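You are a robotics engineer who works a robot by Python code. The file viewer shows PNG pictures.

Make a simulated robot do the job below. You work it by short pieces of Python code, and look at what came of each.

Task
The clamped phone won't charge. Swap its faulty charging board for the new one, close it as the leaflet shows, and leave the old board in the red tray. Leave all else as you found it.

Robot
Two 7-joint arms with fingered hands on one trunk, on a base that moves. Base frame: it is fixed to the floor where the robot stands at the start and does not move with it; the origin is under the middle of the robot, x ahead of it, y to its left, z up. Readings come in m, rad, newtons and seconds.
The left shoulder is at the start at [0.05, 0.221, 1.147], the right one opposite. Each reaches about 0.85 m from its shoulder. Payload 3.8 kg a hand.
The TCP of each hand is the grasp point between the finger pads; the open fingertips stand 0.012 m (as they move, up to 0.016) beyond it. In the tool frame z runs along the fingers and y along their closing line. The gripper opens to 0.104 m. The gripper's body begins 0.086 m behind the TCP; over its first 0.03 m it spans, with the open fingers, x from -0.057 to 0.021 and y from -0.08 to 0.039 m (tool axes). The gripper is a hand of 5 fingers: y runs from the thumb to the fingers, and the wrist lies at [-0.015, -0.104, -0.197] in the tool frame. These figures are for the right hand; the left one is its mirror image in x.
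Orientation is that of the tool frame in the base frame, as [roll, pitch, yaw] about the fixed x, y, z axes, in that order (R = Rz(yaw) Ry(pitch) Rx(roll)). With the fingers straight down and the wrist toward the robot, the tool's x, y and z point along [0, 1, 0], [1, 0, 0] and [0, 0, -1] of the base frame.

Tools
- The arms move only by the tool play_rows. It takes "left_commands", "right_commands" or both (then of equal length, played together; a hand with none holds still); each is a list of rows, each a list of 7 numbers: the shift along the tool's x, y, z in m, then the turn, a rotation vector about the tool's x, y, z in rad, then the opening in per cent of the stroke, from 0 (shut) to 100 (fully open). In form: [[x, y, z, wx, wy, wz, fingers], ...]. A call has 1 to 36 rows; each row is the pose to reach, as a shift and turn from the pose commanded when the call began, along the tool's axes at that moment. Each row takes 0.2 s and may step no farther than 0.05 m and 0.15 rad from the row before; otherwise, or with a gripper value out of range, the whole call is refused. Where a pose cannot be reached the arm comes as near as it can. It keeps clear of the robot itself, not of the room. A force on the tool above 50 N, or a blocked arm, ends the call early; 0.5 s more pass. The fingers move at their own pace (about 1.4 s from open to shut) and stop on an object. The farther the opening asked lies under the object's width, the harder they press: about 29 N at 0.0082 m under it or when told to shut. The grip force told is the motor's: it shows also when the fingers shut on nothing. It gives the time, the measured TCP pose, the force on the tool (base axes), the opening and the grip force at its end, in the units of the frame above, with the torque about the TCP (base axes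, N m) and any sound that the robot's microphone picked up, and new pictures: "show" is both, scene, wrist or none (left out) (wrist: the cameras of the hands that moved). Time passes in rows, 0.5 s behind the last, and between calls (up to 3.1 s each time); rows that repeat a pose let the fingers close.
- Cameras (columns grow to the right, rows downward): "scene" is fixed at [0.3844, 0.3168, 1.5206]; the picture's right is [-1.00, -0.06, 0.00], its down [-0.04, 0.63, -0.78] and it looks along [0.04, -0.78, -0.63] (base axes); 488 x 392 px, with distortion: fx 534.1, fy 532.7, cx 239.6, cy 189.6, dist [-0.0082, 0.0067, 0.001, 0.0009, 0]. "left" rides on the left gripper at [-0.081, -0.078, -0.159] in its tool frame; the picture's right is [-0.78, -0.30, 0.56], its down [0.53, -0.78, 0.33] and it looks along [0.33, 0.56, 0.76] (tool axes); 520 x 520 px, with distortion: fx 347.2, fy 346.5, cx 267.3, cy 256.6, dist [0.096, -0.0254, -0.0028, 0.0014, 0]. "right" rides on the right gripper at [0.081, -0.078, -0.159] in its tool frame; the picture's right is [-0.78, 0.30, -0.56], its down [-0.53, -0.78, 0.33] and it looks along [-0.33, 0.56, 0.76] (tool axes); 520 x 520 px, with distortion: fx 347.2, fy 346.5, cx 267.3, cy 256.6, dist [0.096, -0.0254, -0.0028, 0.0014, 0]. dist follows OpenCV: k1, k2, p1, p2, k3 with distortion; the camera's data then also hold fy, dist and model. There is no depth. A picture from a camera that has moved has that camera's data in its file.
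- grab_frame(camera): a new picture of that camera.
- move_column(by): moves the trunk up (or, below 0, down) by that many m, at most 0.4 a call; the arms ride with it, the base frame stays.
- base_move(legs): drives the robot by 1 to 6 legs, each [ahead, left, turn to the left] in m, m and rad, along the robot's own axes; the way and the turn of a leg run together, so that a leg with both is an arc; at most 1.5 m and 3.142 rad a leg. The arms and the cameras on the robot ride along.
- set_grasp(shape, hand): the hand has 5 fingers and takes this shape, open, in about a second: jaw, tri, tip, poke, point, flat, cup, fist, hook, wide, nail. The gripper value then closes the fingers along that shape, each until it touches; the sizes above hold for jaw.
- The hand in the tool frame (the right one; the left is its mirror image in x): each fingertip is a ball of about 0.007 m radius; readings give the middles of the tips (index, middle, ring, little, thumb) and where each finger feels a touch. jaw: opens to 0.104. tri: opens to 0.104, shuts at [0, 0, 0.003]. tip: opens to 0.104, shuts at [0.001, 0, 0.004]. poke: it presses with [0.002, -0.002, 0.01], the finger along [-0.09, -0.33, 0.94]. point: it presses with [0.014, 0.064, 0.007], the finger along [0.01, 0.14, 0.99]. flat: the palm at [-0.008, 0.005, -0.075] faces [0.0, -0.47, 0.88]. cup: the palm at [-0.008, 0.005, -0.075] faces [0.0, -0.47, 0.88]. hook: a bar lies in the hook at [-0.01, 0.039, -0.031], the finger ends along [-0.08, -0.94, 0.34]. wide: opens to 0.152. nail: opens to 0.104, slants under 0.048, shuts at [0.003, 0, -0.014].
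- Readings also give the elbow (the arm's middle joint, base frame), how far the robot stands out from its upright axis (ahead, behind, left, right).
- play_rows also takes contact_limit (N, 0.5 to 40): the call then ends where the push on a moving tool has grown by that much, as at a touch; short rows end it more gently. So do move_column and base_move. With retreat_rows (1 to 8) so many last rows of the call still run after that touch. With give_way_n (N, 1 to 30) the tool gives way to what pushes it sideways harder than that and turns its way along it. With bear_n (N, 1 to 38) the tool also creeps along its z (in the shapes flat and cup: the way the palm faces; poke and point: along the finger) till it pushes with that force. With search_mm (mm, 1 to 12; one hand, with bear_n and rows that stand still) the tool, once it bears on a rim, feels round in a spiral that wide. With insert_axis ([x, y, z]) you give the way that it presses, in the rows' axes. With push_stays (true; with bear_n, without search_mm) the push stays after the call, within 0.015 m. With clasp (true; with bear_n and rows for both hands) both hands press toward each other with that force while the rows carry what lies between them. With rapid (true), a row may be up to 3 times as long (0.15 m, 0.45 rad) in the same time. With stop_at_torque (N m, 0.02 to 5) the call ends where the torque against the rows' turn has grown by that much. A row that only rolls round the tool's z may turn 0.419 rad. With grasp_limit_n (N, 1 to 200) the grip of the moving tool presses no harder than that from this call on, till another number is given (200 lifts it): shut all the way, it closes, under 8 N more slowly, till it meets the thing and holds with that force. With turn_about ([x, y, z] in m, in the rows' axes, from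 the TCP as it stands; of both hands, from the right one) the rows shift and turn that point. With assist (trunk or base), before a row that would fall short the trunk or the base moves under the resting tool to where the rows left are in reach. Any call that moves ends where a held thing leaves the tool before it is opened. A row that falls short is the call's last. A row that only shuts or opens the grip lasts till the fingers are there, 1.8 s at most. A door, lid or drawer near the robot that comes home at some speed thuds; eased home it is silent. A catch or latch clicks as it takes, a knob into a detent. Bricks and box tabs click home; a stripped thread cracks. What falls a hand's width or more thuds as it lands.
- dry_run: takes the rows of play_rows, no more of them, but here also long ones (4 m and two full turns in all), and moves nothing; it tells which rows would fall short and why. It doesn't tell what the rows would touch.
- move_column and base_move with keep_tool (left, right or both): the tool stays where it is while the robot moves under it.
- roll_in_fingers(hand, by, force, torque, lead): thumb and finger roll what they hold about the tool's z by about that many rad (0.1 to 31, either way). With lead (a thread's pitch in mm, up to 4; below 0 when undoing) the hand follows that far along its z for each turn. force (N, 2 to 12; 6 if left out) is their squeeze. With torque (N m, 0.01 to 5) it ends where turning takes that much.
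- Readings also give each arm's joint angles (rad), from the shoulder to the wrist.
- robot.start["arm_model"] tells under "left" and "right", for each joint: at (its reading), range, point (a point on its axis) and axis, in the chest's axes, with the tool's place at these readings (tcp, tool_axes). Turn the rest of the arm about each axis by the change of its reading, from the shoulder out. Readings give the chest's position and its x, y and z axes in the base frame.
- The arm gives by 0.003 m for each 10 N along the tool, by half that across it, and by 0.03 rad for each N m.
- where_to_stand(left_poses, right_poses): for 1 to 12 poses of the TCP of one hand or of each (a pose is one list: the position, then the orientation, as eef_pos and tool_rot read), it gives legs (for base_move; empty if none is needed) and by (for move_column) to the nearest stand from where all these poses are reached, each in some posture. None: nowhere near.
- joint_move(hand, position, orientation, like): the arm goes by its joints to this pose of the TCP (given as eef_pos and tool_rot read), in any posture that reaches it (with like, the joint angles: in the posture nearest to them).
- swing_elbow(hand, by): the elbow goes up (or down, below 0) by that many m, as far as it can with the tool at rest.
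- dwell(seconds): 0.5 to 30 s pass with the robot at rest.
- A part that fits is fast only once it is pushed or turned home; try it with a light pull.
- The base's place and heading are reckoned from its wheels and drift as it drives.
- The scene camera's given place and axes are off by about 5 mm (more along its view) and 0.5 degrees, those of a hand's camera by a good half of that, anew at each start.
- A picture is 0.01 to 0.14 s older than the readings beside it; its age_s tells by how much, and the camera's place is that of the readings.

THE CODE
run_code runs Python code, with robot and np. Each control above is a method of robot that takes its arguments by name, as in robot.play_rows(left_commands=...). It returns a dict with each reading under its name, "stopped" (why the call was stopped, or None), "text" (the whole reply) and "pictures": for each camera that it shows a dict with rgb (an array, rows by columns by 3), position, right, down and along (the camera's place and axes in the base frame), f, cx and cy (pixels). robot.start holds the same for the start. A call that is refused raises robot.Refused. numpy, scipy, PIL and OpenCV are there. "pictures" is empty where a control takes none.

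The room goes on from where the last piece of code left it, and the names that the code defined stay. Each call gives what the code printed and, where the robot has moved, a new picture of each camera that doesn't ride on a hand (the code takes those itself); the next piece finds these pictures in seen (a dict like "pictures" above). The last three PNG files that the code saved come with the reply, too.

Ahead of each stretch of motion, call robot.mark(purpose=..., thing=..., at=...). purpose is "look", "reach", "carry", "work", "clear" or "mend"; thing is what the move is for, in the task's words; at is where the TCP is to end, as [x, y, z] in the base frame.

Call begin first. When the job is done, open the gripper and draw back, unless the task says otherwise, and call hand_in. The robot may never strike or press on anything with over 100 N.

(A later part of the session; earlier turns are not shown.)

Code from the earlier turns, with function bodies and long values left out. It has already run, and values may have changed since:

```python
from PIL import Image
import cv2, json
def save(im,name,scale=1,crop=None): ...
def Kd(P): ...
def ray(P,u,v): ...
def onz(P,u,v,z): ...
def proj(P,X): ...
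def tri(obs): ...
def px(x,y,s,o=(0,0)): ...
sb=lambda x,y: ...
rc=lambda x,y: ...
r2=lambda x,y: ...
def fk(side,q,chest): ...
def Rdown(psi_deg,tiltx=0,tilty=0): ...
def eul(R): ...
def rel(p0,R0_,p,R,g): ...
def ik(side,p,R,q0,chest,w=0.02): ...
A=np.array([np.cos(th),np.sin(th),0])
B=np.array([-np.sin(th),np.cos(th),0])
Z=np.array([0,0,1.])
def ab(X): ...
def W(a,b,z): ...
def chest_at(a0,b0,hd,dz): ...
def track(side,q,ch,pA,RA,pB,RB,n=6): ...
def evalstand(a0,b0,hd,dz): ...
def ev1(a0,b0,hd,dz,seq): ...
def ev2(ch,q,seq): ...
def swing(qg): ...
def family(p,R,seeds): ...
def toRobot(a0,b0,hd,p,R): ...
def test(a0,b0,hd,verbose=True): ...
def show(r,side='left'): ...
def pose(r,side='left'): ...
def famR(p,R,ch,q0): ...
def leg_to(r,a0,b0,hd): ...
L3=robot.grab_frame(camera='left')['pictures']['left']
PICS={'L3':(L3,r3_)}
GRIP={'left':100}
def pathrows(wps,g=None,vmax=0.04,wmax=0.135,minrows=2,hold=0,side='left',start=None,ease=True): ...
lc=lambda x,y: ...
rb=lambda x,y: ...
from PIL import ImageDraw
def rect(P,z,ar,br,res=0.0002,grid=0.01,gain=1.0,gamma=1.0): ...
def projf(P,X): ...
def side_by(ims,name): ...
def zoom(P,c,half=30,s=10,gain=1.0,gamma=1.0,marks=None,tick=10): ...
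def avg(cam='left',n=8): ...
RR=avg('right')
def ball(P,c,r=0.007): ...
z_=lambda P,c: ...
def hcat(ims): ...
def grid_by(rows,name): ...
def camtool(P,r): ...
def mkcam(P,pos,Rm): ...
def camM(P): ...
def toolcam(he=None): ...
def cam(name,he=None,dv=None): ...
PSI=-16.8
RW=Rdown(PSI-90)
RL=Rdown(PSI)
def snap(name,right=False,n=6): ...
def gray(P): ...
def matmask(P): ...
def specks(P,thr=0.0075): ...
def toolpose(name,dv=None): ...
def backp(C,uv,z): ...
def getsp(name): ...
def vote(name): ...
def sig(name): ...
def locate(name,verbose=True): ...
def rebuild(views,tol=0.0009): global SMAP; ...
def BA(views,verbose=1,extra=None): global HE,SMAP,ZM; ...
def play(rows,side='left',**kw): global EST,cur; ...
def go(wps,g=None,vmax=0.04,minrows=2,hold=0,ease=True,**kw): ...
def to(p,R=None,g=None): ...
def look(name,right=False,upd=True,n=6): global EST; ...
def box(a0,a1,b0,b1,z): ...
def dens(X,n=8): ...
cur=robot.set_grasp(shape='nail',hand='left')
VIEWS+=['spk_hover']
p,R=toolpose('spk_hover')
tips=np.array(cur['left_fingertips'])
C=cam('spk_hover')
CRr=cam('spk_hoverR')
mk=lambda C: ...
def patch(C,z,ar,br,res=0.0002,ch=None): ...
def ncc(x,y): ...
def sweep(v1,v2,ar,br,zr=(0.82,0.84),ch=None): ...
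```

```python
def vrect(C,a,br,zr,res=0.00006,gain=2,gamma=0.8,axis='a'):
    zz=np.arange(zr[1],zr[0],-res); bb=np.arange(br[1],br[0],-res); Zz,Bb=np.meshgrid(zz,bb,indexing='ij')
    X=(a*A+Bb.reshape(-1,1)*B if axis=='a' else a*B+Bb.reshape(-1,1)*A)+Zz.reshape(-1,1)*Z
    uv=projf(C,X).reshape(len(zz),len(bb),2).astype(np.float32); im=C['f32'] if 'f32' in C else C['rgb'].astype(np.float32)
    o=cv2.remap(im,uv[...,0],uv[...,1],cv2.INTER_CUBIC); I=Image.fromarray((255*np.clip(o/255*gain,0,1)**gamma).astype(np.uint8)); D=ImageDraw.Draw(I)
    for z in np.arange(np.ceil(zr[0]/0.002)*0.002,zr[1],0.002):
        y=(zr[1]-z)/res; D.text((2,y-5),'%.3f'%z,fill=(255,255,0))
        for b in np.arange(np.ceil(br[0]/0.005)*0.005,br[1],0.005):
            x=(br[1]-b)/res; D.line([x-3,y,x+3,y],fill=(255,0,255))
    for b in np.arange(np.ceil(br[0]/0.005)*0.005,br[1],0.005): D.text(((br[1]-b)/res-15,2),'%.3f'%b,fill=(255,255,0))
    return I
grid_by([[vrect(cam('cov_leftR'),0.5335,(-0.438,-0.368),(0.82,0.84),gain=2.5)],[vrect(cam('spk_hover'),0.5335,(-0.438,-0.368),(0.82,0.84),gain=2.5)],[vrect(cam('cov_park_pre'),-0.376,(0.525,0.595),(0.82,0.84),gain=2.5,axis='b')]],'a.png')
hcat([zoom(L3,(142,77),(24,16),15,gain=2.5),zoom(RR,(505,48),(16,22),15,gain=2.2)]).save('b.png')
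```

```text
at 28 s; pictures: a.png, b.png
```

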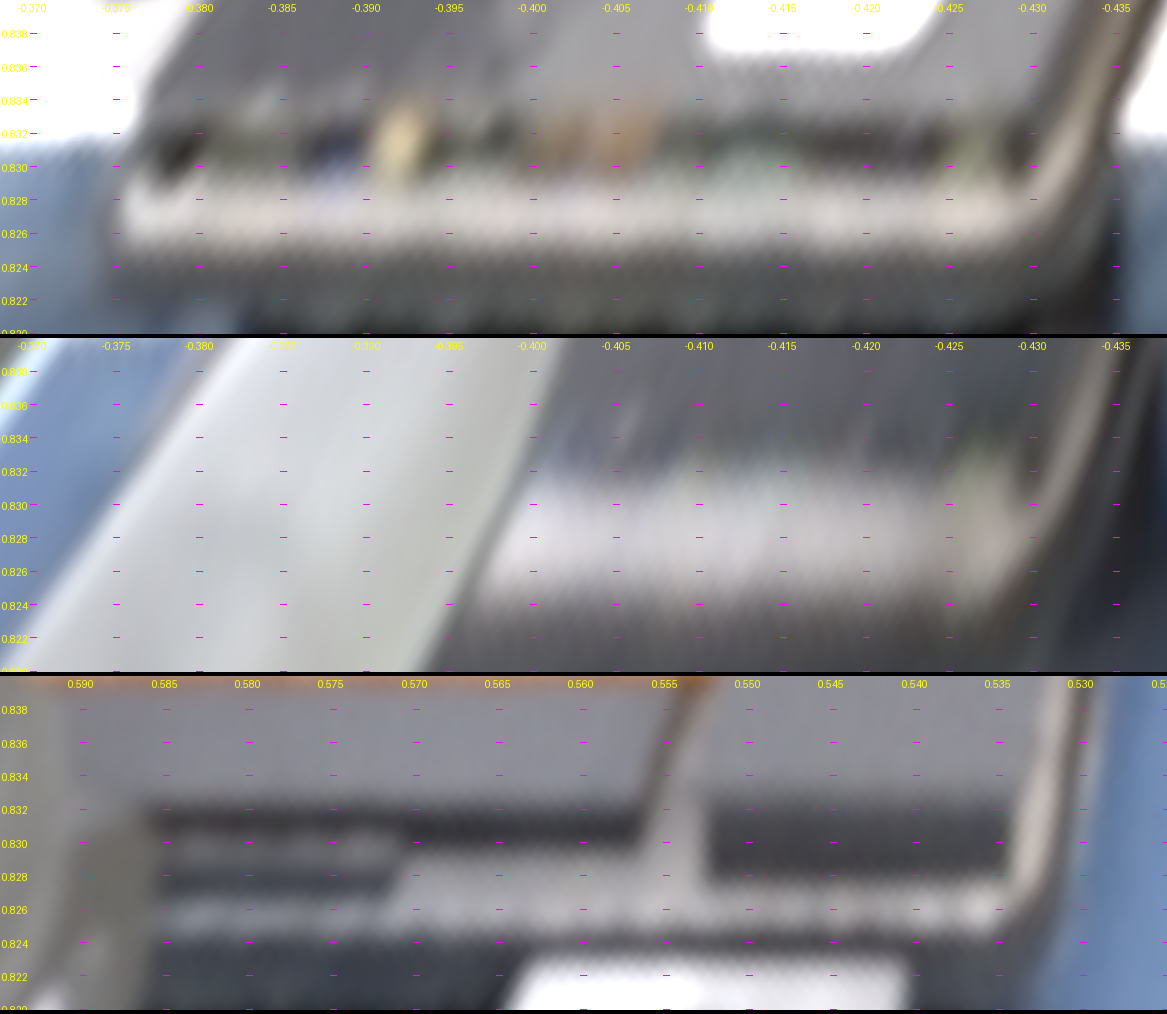

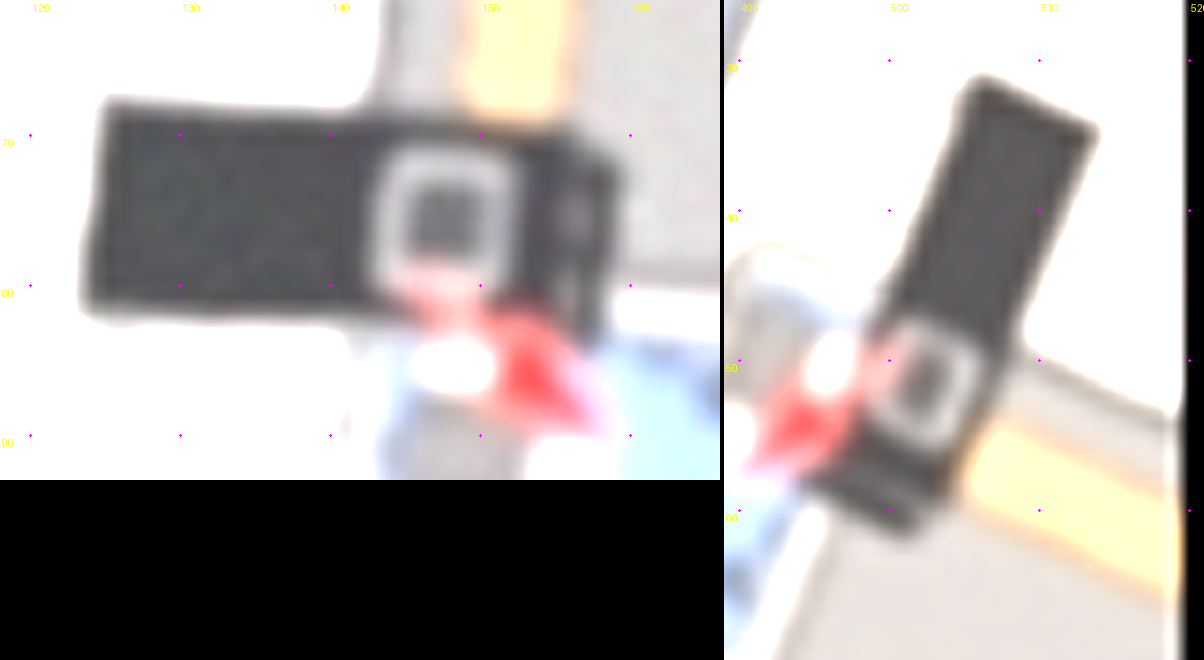

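```python
EST=toolpose('spk_hover')
SPK=W(0.544,-0.4025,0)
rows=[to(SPK+z*Z,RL,28) for z in (0.843,0.836)]
print(robot.dry_run(left_commands=rows+[to(SPK+0.824*Z,RL,28)])['text'])
r=play(rows+[to(SPK+0.834*Z,RL,28)]); print(cur['left_fingertips'],cur['left_joint angles'])
C=look('spk_pre',True)
hcat([zoom(C,(275,320),(65,65),6,gain=2,gamma=0.8),zoom(cam('spk_preR'),(165,70),(45,45),8,gain=2,gamma=0.8)]).save('a.png')
```

```text
every row is in reach
left fingertips at the last pose, as now bent (base frame): [[0.425, -0.55, 0.838], [0.402, -0.532, 0.871], [0.404, -0.516, 0.88], [0.406, -0.505, 0.886], [0.38, -0.537, 0.839]]
t 28.7 stopped None | ab [ 0.5433 -0.4023  0.8342] psi -17.06 z-axis [-0.004  0.004 -1.   ] | F [0.0, 0.0, 0.2] M [0.02, 0.02, 0.01] | w 0.0284 gf 0.1
[[-0.0017, 0.0228, -0.0126], [0.0095, -0.0043, -0.0472], [0.0246, -0.0073, -0.055], [0.0357, -0.0077, -0.062], [-0.0024, -0.0217, -0.0146]] [0.873, 0.314, -1.148, 1.981, 0.152, -1.972, 1.515]
spk_pre n 57 of 109 rms 0.18 TCP [ 0.543  -0.4019  0.8342] psi -16.98 zax [-0.0031  0.0026] dv [-0.0001  0.0001  0.0005 -0.0003 -0.0004  0.0008] sd [0.     0.     0.0001]
   true-EST [-0.9634  0.5797  0.2489] mm [ 0.2   0.13 -0.18] deg
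at 29 s; pictures: scene, a.png
```

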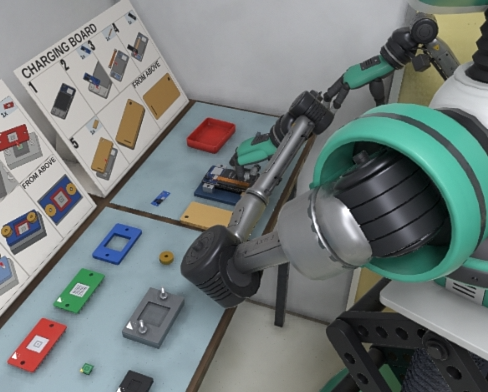

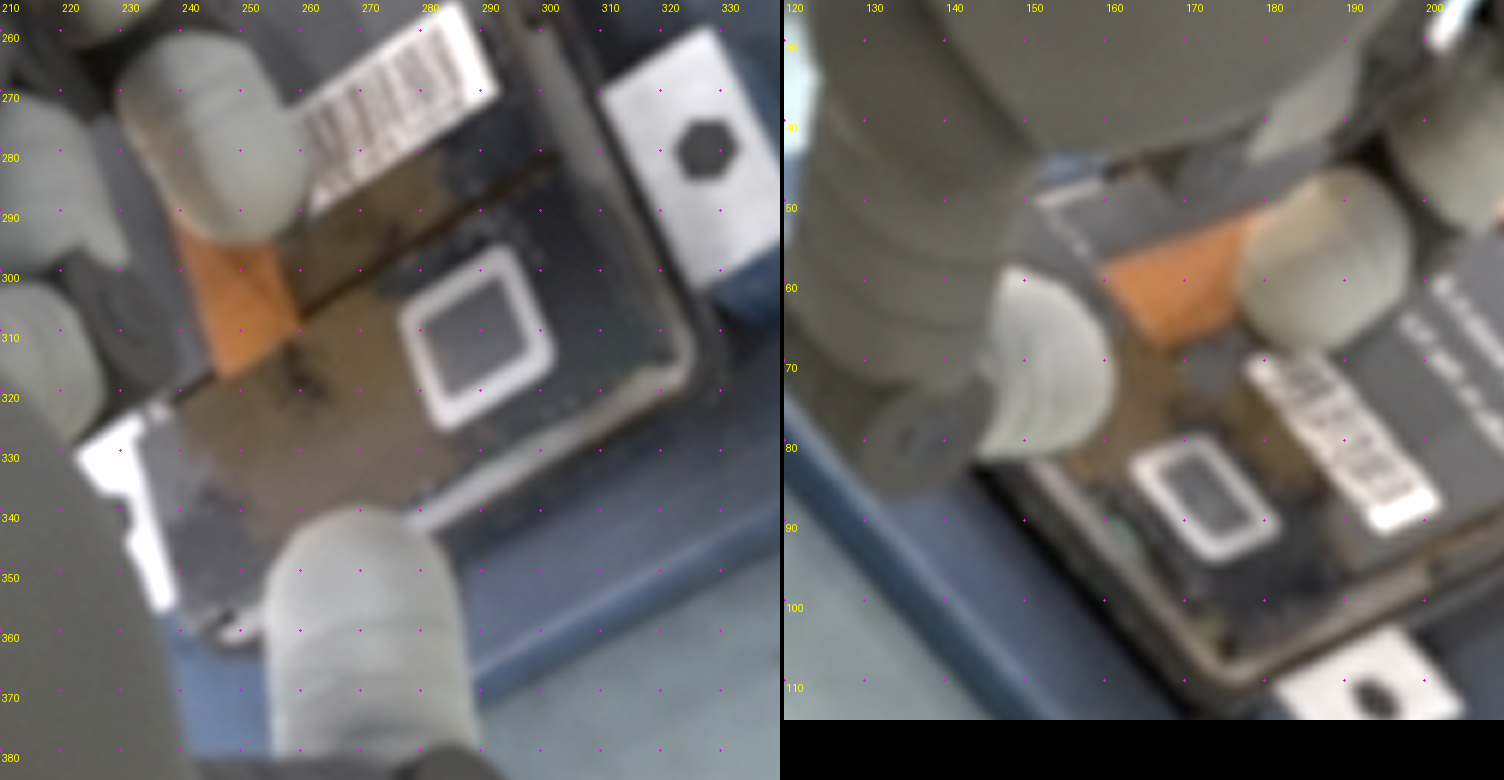

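```python
SPK=W(0.5435,-0.4025,0)
r=play([to(SPK+z*Z,RL,28) for z in (0.8315,0.8295,0.828,0.827,0.826,0.825,0.824,0.823,0.822,0.821,0.820)],contact_limit=2); print(cur['left_fingertips'],cur.get('left_touch'))
C=look('spk_touch',True,upd=False)
hcat([zoom(C,(275,320),(65,65),6,gain=2,gamma=0.8),zoom(cam('spk_touchR'),(165,70),(45,45),8,gain=2,gamma=0.8)]).save('a.png')
```

```text
t 31.0 stopped stopped in row 9 (left hand): the force on the tool changed by as much as was asked; the commanded pose now lies on the row's line, as far along as the tool got | ab [ 0.5447 -0.4026  0.8255] psi -17.06 z-axis [-0.002  0.004 -1.   ] | F [-0.3, 0.8, 2.1] M [-0.01, -0.09, -0.01] | w 0.0295 gf 0.0
    ["stopped in row 9 (left hand): the force on the tool changed by as much as was asked; the commanded pose now lies on the row's line, as far along as the tool got"]
[[-0.0019, 0.0214, -0.0133], [0.0095, -0.0043, -0.0472], [0.0246, -0.0072, -0.0566], [0.0357, -0.0077, -0.062], [-0.0024, -0.0217, -0.0146]] [[-0.006, 0.0176, -0.0076], None, None, None, None]
spk_touch n 58 of 116 rms 0.19 TCP [ 0.5443 -0.4031  0.8251] psi -16.98 zax [-0.001   0.0021] dv [-0.     -0.0004 -0.0002 -0.0015  0.0007  0.0001] sd [0.     0.     0.0001]
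   true-EST [-0.3973 -0.4869 -0.3793] mm [-0.12 -0.    0.08] deg
at 31 s; pictures: scene, a.png
```

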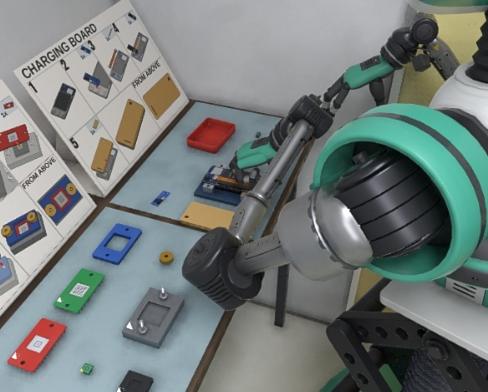

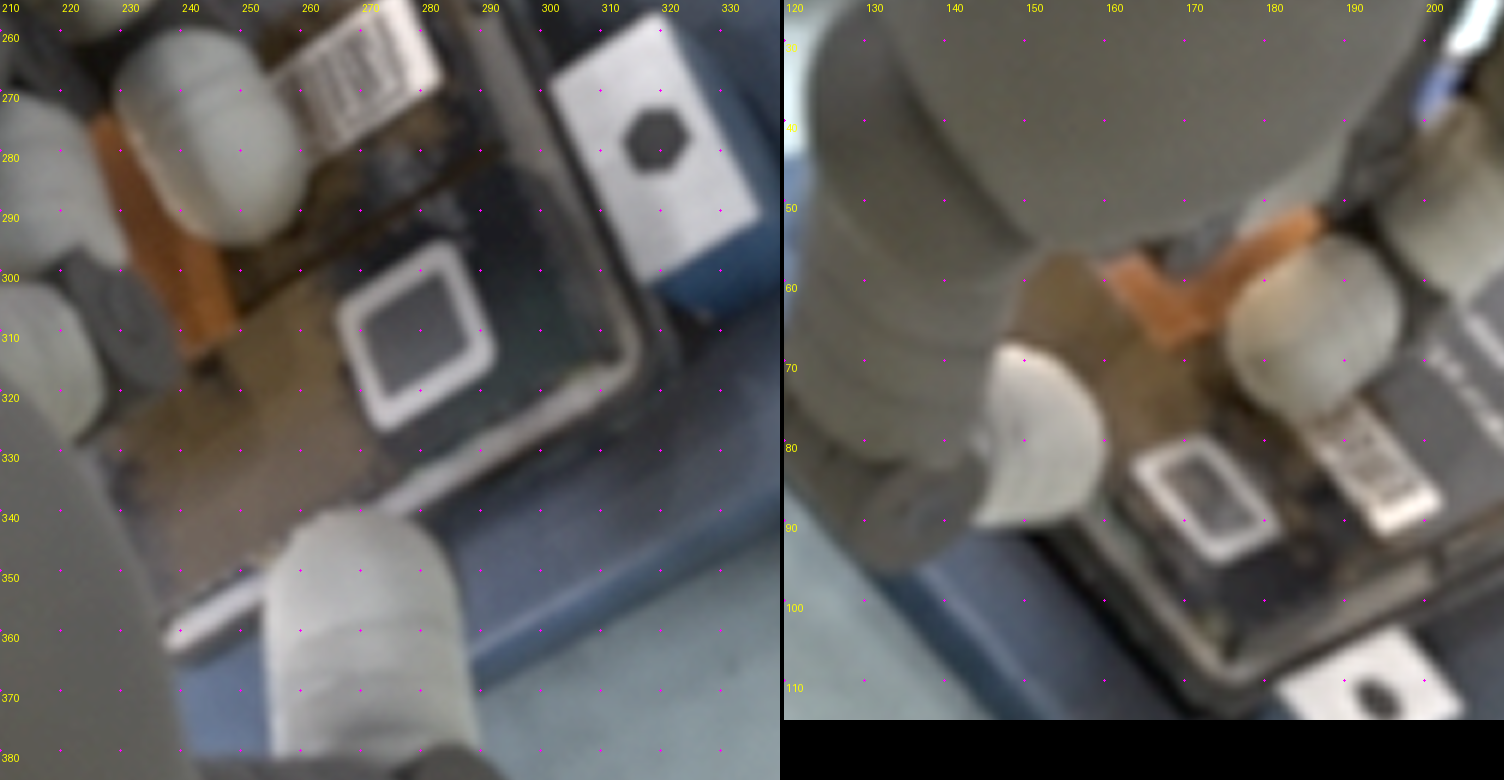

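```python
EST=toolpose('spk_touch'); ZB=EST[0][2]
G=W(0.5438,-0.4028,ZB+0.0009)
r=play([to(G,RL,28),to(G,RL,0),to(G,RL,0),to(G,RL,0)],grasp_limit_n=7); print(cur['left_fingertips'],cur.get('left_touch'),cur.get('left_mean force'))
C=look('spk_grip',True,upd=False)
hcat([zoom(C,(275,320),(65,65),6,gain=2,gamma=0.8),zoom(cam('spk_gripR'),(165,70),(45,45),8,gain=2,gamma=0.8)]).save('a.png')
```

```text
t 32.9 stopped None | ab [ 0.5433 -0.4028  0.825 ] psi -16.49 z-axis [ 0.001  0.002 -1.   ] | F [2.6, -0.1, 2.0] M [0.01, 0.03, 0.02] | w 0.0145 gf 5.2
[[-0.0033, 0.0143, -0.0126], [0.0089, -0.0025, -0.0527], [0.0252, -0.0073, -0.0611], [0.0361, -0.0064, -0.0664], [-0.0032, -0.0152, -0.0143]] [[-0.003, 0.0101, -0.0088], None, None, None, [-0.0044, -0.0115, -0.0091]] [2.76, -0.4, 1.46]
spk_grip n 60 of 121 rms 0.19 TCP [ 0.5441 -0.4029  0.8259] psi -16.43 zax [-0.0005  0.0013] dv [ 0.0002 -0.0005  0.0003  0.0004  0.0002  0.0004] sd [0.     0.     0.0001]
   true-EST [ 0.28   -0.1371 -0.091 ] mm [0.08 0.01 0.37] deg
at 33 s; pictures: scene, a.png
```

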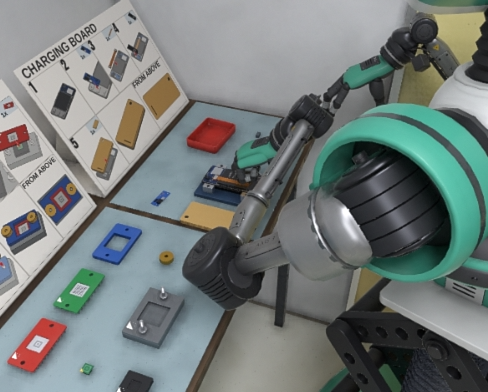

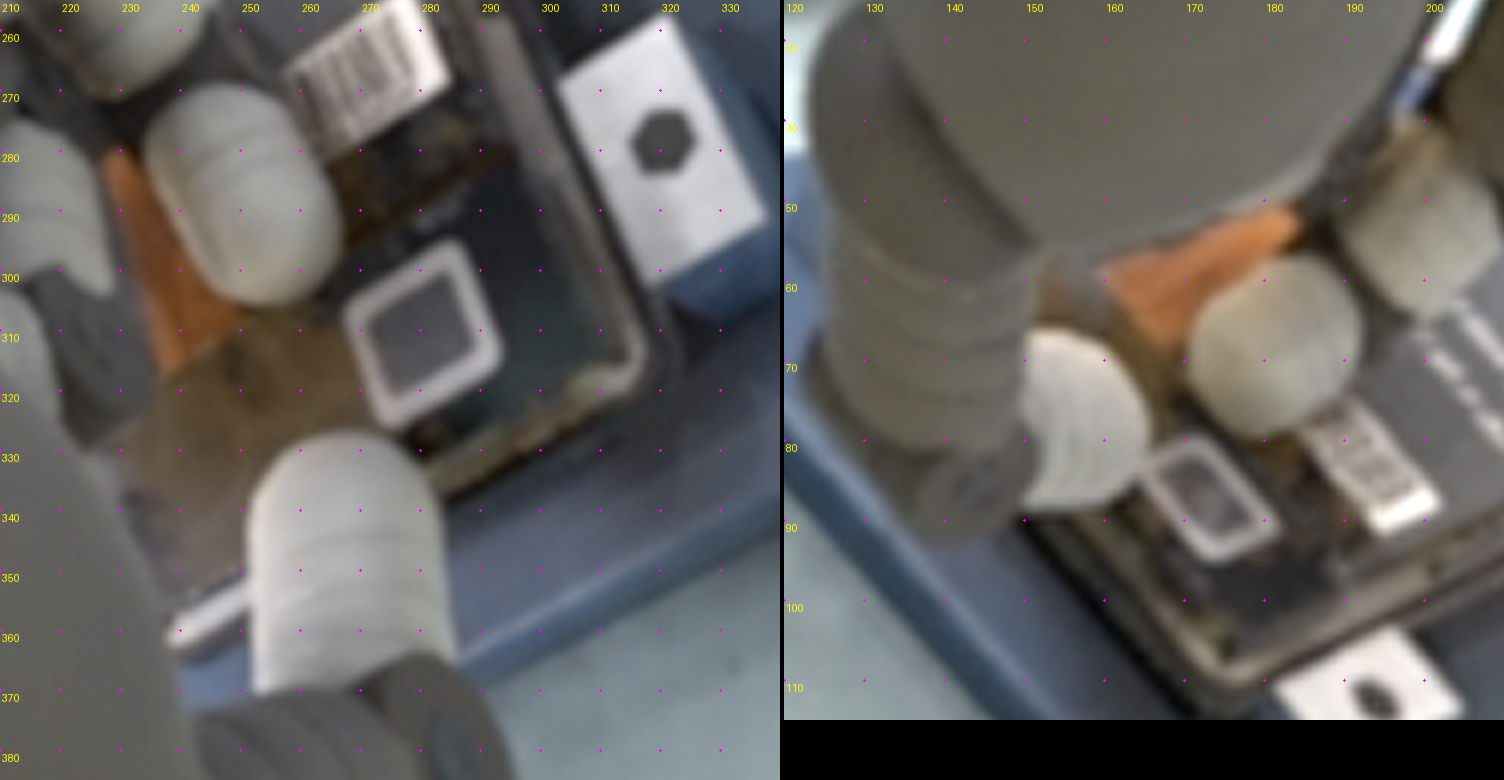

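```python
G=G+0.0004*A
robot.mark(purpose='work',thing='loudspeaker: pull it out of the phone',at=list(G+0.007*Z))
r=play([to(G,RL,0)]*2+[to(G+dz*Z,RL,0) for dz in (0.0007,0.0015,0.0025,0.0035,0.005,0.007)],grasp_limit_n=12,contact_limit=20); print(cur['left_fingertips'],cur.get('left_touch'),cur.get('left_mean force'))
C=look('spk_up',True,upd=False)
hcat([zoom(C,(275,320),(65,65),6,gain=2,gamma=0.8),zoom(cam('spk_upR'),(165,70),(45,45),8,gain=2,gamma=0.8)]).save('a.png')
```

```text
t 34.9 stopped None | ab [ 0.5434 -0.4031  0.8319] psi -16.49 z-axis [ 0.001  0.002 -1.   ] | F [0.3, 1.6, 0.5] M [0.02, 0.03, 0.0] | w 0.0133 gf 5.1
    ['heard: pop']
[[-0.0033, 0.0143, -0.0126], [0.0088, -0.0045, -0.053], [0.0247, -0.0056, -0.0599], [0.0357, -0.0074, -0.0653], [-0.0032, -0.0152, -0.0143]] [[-0.0022, 0.0091, -0.0076], None, None, None, [-0.0048, -0.0122, -0.0074]] None
spk_up n 58 of 121 rms 0.15 TCP [ 0.5434 -0.4028  0.8323] psi -16.52 zax [-0.0017  0.0019] dv [0.0003 0.0001 0.0004 0.0006 0.0012 0.0003] sd [0.     0.     0.0001]
   true-EST [-0.798   0.0039 -0.736 ] mm [0.13 0.06 0.28] deg
at 35 s; pictures: scene, a.png
```

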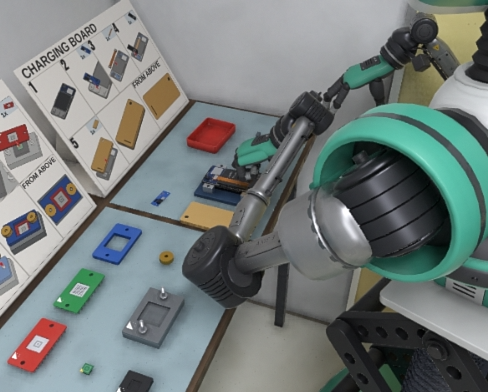

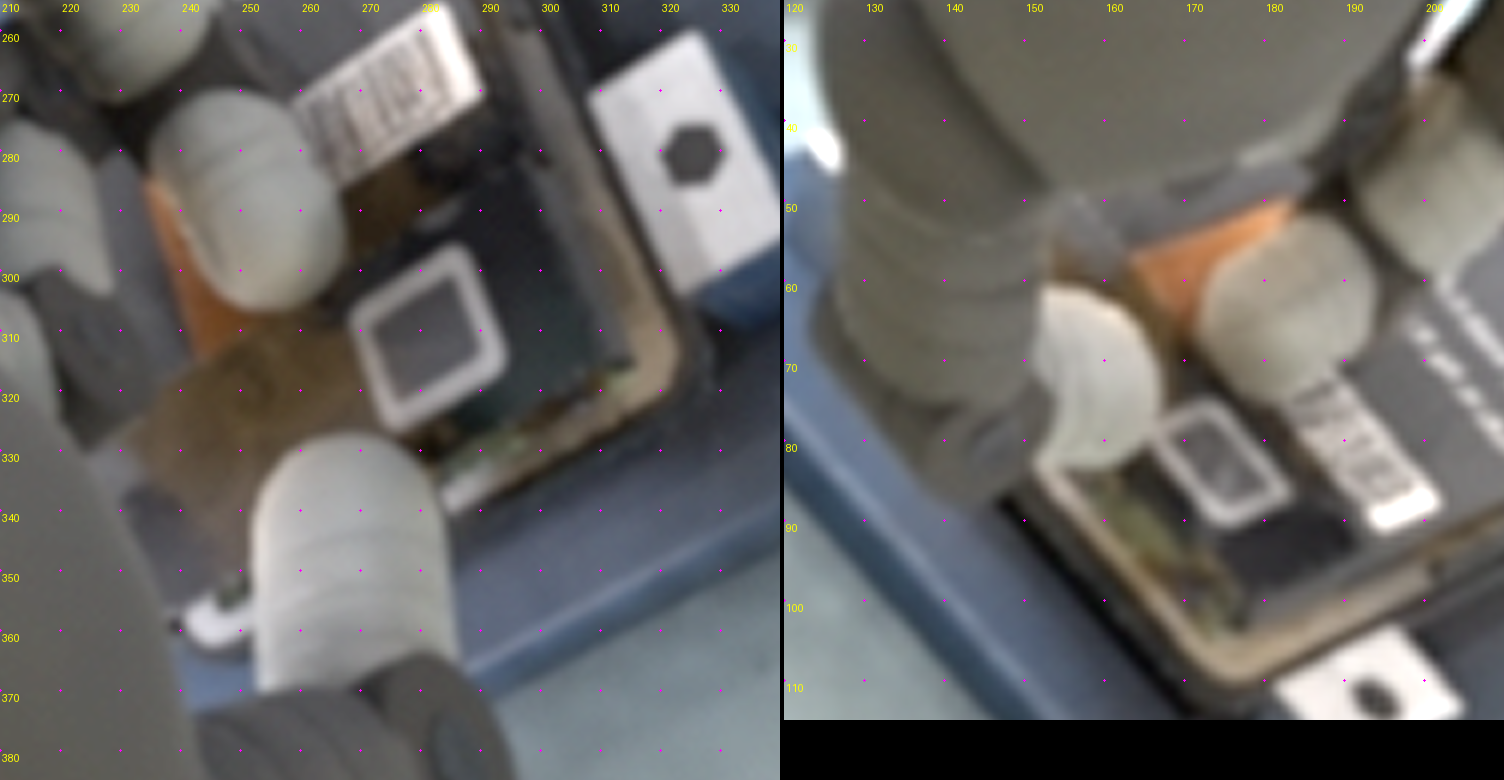

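```python
EST=toolpose('spk_up')
SPARK=W(0.725,-0.425,0)
robot.mark(purpose='carry',thing='loudspeaker, to the mat beyond the clamp',at=list(SPARK+0.802*Z))
go([(W(0.5437,-0.4028,0.846),RL),(W(0.56,-0.405,0.853),RL),(W(0.69,-0.42,0.85),RL),(SPARK+0.83*Z,RL),(SPARK+0.810*Z,RL)],vmax=0.022)
print(cur['left_fingertips'],cur.get('left_touch'))
C=look('spk_park_pre',True); save(C,'l.png',2)
hcat([zoom(C,(275,320),(65,65),6,gain=1.6,gamma=0.8),zoom(cam('spk_park_preR'),(165,75),(45,45),9,gain=1.6,gamma=0.8)]).save('a.png')
```

```text
t 37.6 stopped None | ab [ 0.7248 -0.4268  0.8121] psi -16.95 z-axis [ 0.006  0.001 -1.   ] | F [0.1, 0.1, 0.4] M [0.01, 0.0, 0.02] | w 0.0133 gf 5.0
[[-0.0033, 0.0143, -0.0126], [0.0088, -0.0045, -0.053], [0.0247, -0.0056, -0.0599], [0.0357, -0.0074, -0.0653], [-0.0032, -0.0152, -0.0143]] [[-0.0015, 0.0093, -0.0078], None, None, None, [-0.0051, -0.012, -0.0083]]
spk_park_pre n 7 of 98 rms 0.50 TCP [ 0.7243 -0.4262  0.8114] psi -16.84 zax [ 0.0065 -0.0007] dv [-0.0002  0.0007 -0.0007 -0.0001  0.      0.0002] sd [0.0001 0.0001 0.0002]
   true-EST [-0.6985 -1.2415  1.3932] mm [-0.15 -0.35 -0.04] deg
at 38 s; pictures: scene, l.png, a.png
```

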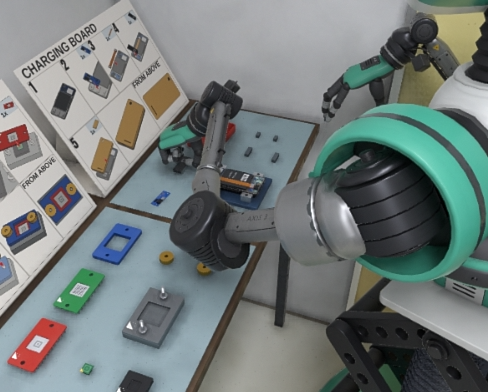

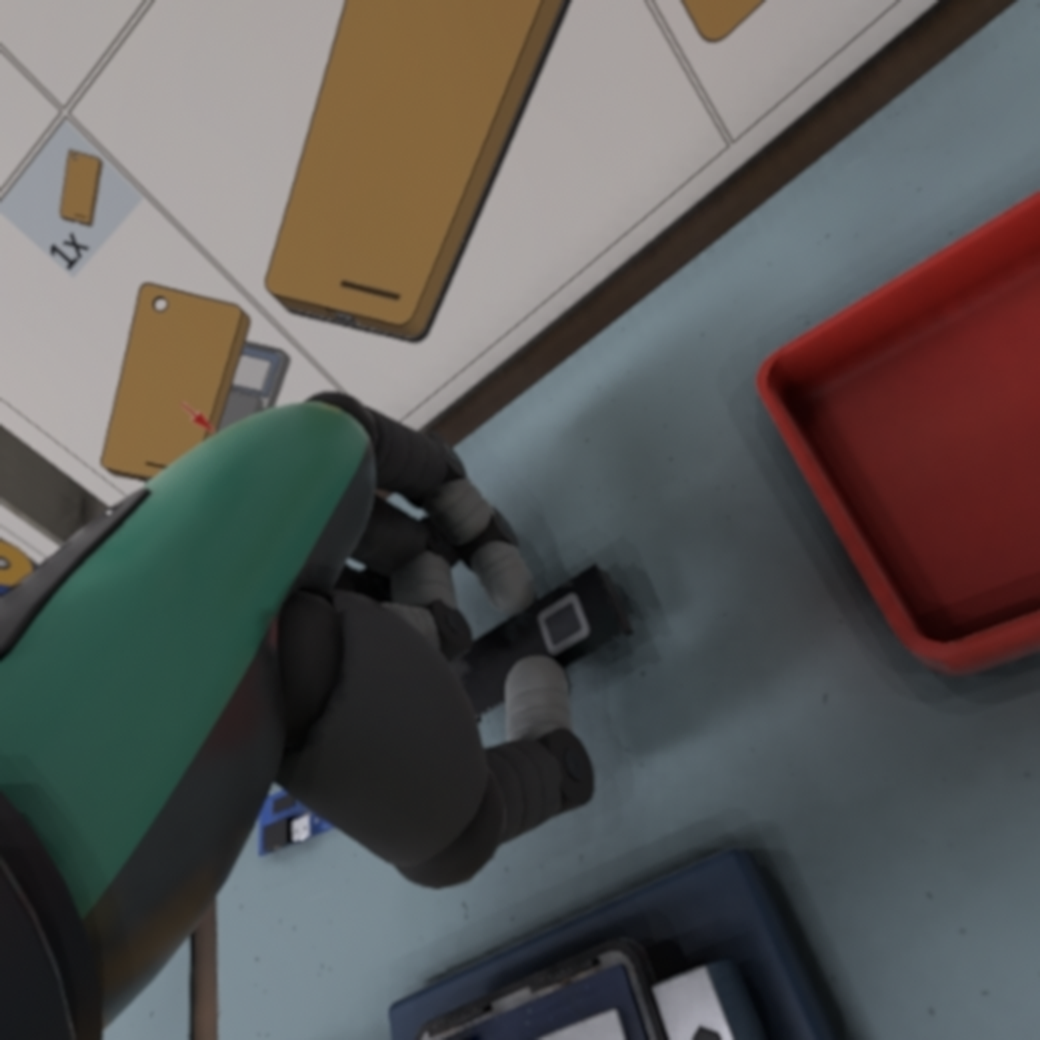

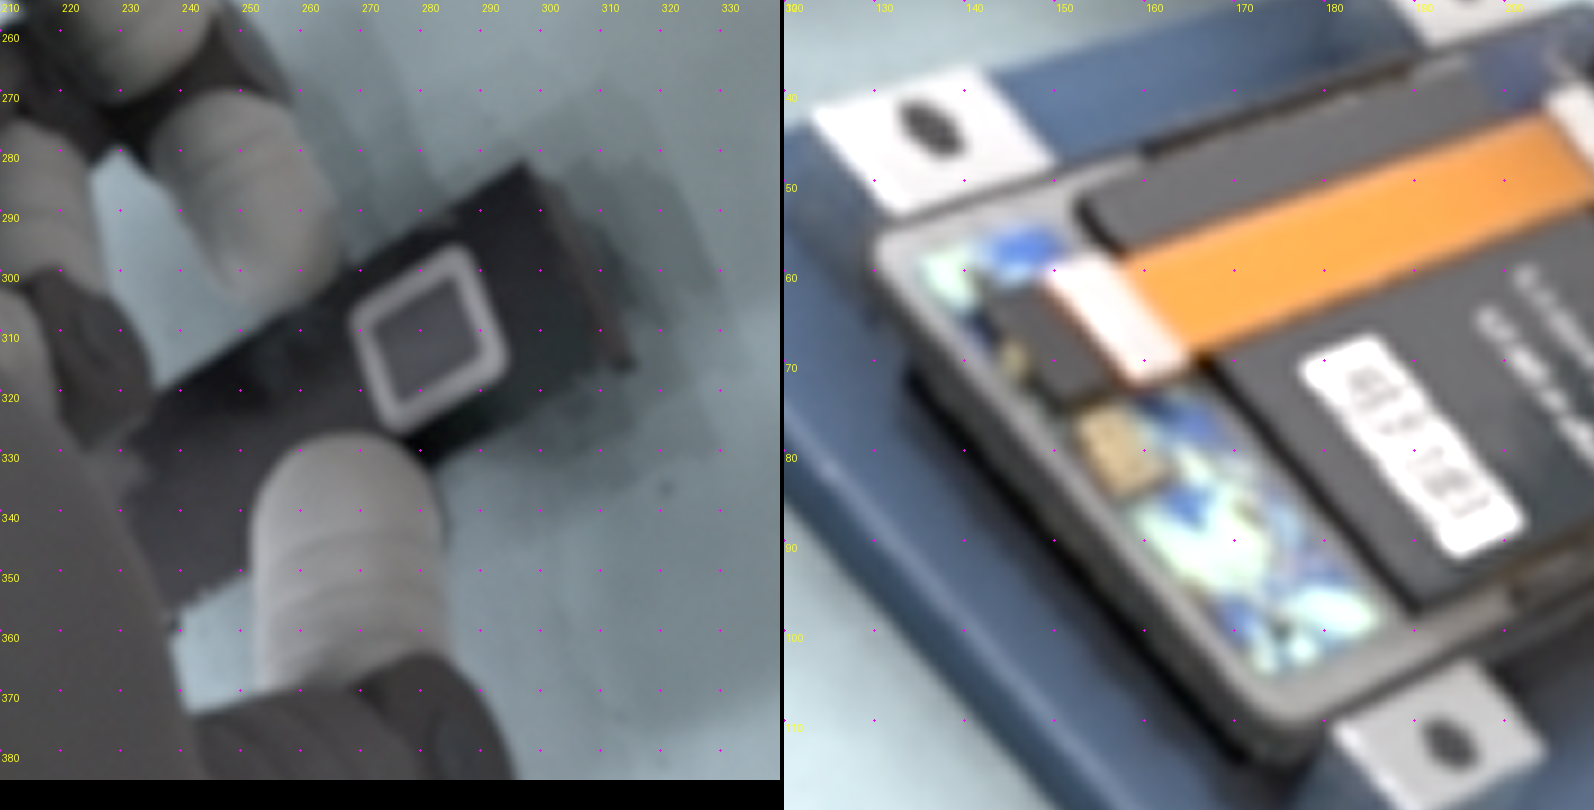

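```python
SPARK=W(0.7245,-0.426,0)
r=play([to(SPARK+z*Z,RL) for z in (0.808,0.806,0.8045,0.8035,0.8025,0.8015,0.8005,0.7995,0.7985,0.7975)],contact_limit=1.5); print(cur['left_fingertips'],cur.get('left_touch'))
C=look('spk_park',True,upd=False)
hcat([zoom(C,(275,320),(65,65),6,gain=2,gamma=0.8),zoom(cam('spk_parkR'),(268,50),(40,40),9,gain=1.6,gamma=0.8)]).save('a.png')
```

```text
t 40.1 stopped stopped in row 10 (left hand): the force on the tool changed by as much as was asked; the commanded pose now lies on the row's line, as far along as the tool got | ab [ 0.7251 -0.4248  0.8004] psi -16.78 z-axis [-0.004 -0.003 -1.   ] | F [1.3, 2.1, 1.0] M [0.01, -0.05, 0.02] | w 0.0134 gf 5.1
    ["stopped in row 10 (left hand): the force on the tool changed by as much as was asked; the commanded pose now lies on the row's line, as far along as the tool got"]
[[-0.0033, 0.0143, -0.0126], [0.0088, -0.0045, -0.053], [0.0247, -0.0056, -0.0599], [0.0357, -0.0074, -0.0653], [-0.0015, -0.0163, -0.0149]] [[-0.0013, 0.0092, -0.0079], None, None, None, [-0.0043, -0.0121, -0.0075]]
spk_park n 5 of 89 rms 0.59 TCP [ 0.7249 -0.4256  0.8005] psi -16.83 zax [-0.0016 -0.0043] dv [-0.0012 -0.0006 -0.0002 -0.     -0.0004 -0.0001] sd [0.0001 0.0001 0.0003]
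   true-EST [-0.1958 -0.7884  0.0886] mm [-0.11 -0.09 -0.06] deg
at 40 s; pictures: scene, a.png
```

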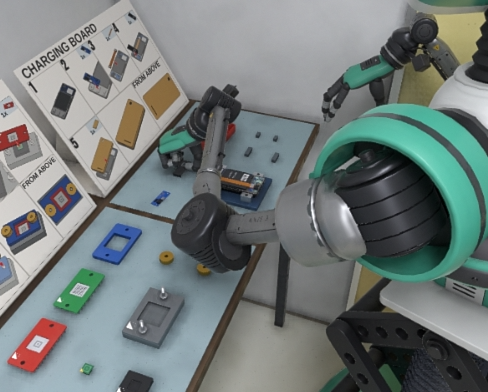

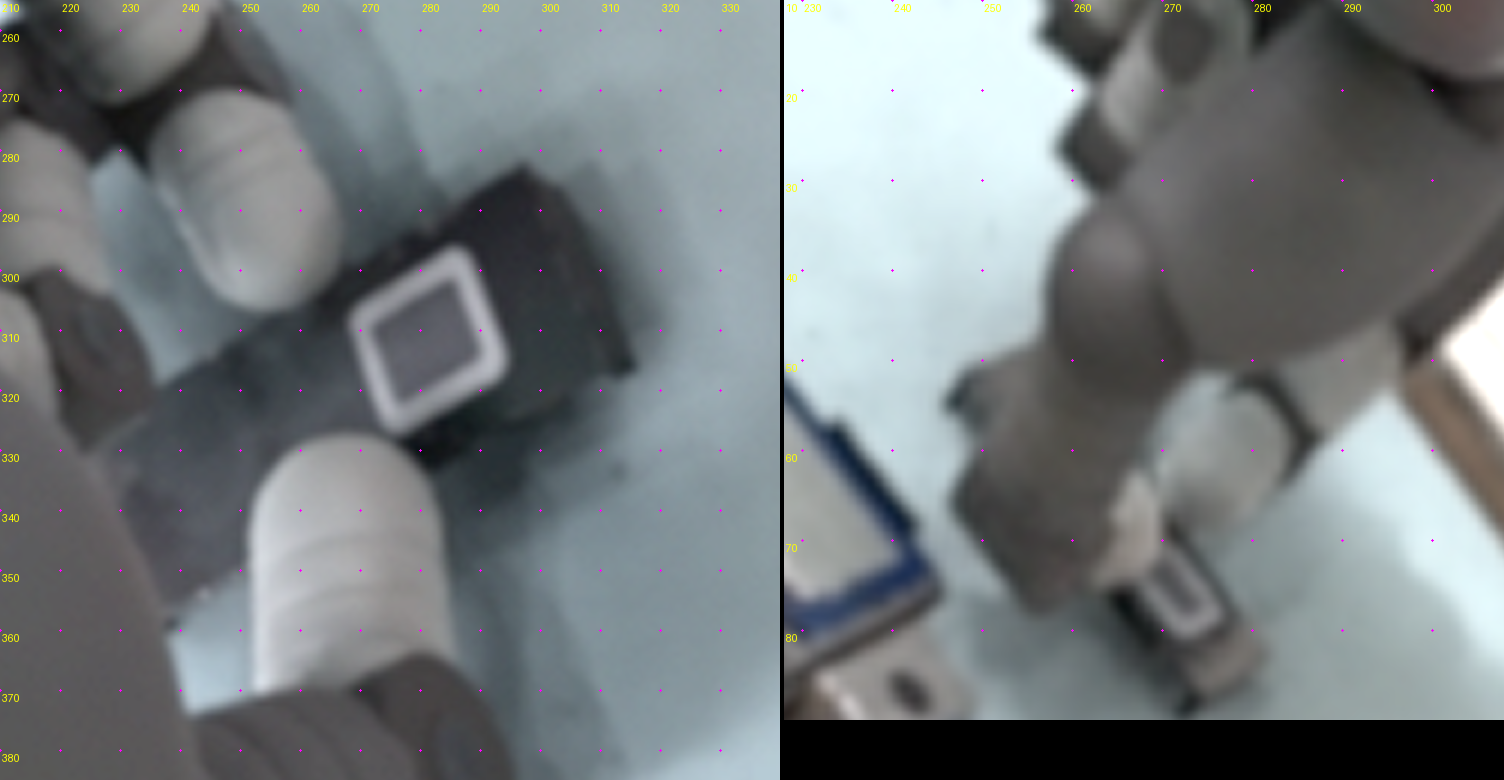

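```python
EST=toolpose('spk_park'); p=EST[0].copy(); SPK_PARK_POSE=p.copy()
robot.mark(purpose='clear',thing='loudspeaker, left on the mat',at=list(p+0.025*Z))
play([to(p,RL,20),to(p,RL,26),to(p+0.002*Z,RL,27),to(p+0.012*Z,RL,27),to(p+0.025*Z,RL,27)])
C=look('spk_left',True); save(C,'b.png',2)
robot.mark(purpose='reach',thing='flex cable',at=list(W(0.59,-0.393,0.826)))
go([(W(0.71,-0.423,0.852),Rdown(PSI-10)),(W(0.59,-0.393,0.852),RW),(W(0.59,-0.393,0.846),RW)],g=13)
print(cur['left_fingertips'],cur['left_joint angles'])
C=look('flex_hover',True); save(C,'l.png',2)
zoom(C,(315,300),(85,70),8,gain=1.5,gamma=0.8).save('a.png')
```

```text
t 42.8 stopped None | ab [ 0.7239 -0.4242  0.8238] psi -16.89 z-axis [-0.004  0.005 -1.   ] | F [0.5, 0.4, -1.3] M [-0.02, 0.01, 0.02] | w 0.0285 gf 0.0
spk_left n 8 of 96 rms 0.44 TCP [ 0.725  -0.4247  0.8247] psi -16.83 zax [-0.0034  0.0046] dv [ 0.0003 -0.0009  0.0005  0.     -0.0004  0.0009] sd [0.0001 0.0001 0.0002]
   true-EST [ 0.0159  0.9507 -0.814 ] mm [ 0.31  0.11 -0.03] deg
t 45.8 stopped None | ab [ 0.5887 -0.3924  0.8471] psi -106.73 z-axis [ 0.    -0.001 -1.   ] | F [0.1, -0.4, 0.8] M [0.01, 0.03, 0.0] | w 0.0135 gf 0.0
[[-0.0029, 0.0144, -0.013], [0.0085, -0.004, -0.0466], [0.0252, -0.0069, -0.0556], [0.0361, -0.008, -0.0605], [-0.0033, -0.0151, -0.0156]] [0.972, 0.7, -0.984, 1.869, 1.185, -1.127, -0.211]
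flex_hover n 56 of 95 rms 0.16 TCP [ 0.5893 -0.3925  0.8465] psi -106.75 zax [-0.0008 -0.0044] dv [ 0.0003 -0.0003  0.0001 -0.0011  0.0006  0.0005] sd [0.     0.     0.0001]
   true-EST [-0.7283  0.4877  0.4928] mm [-0.23  0.11  0.05] deg
at 46 s; pictures: scene, b.png, l.png, a.png
```

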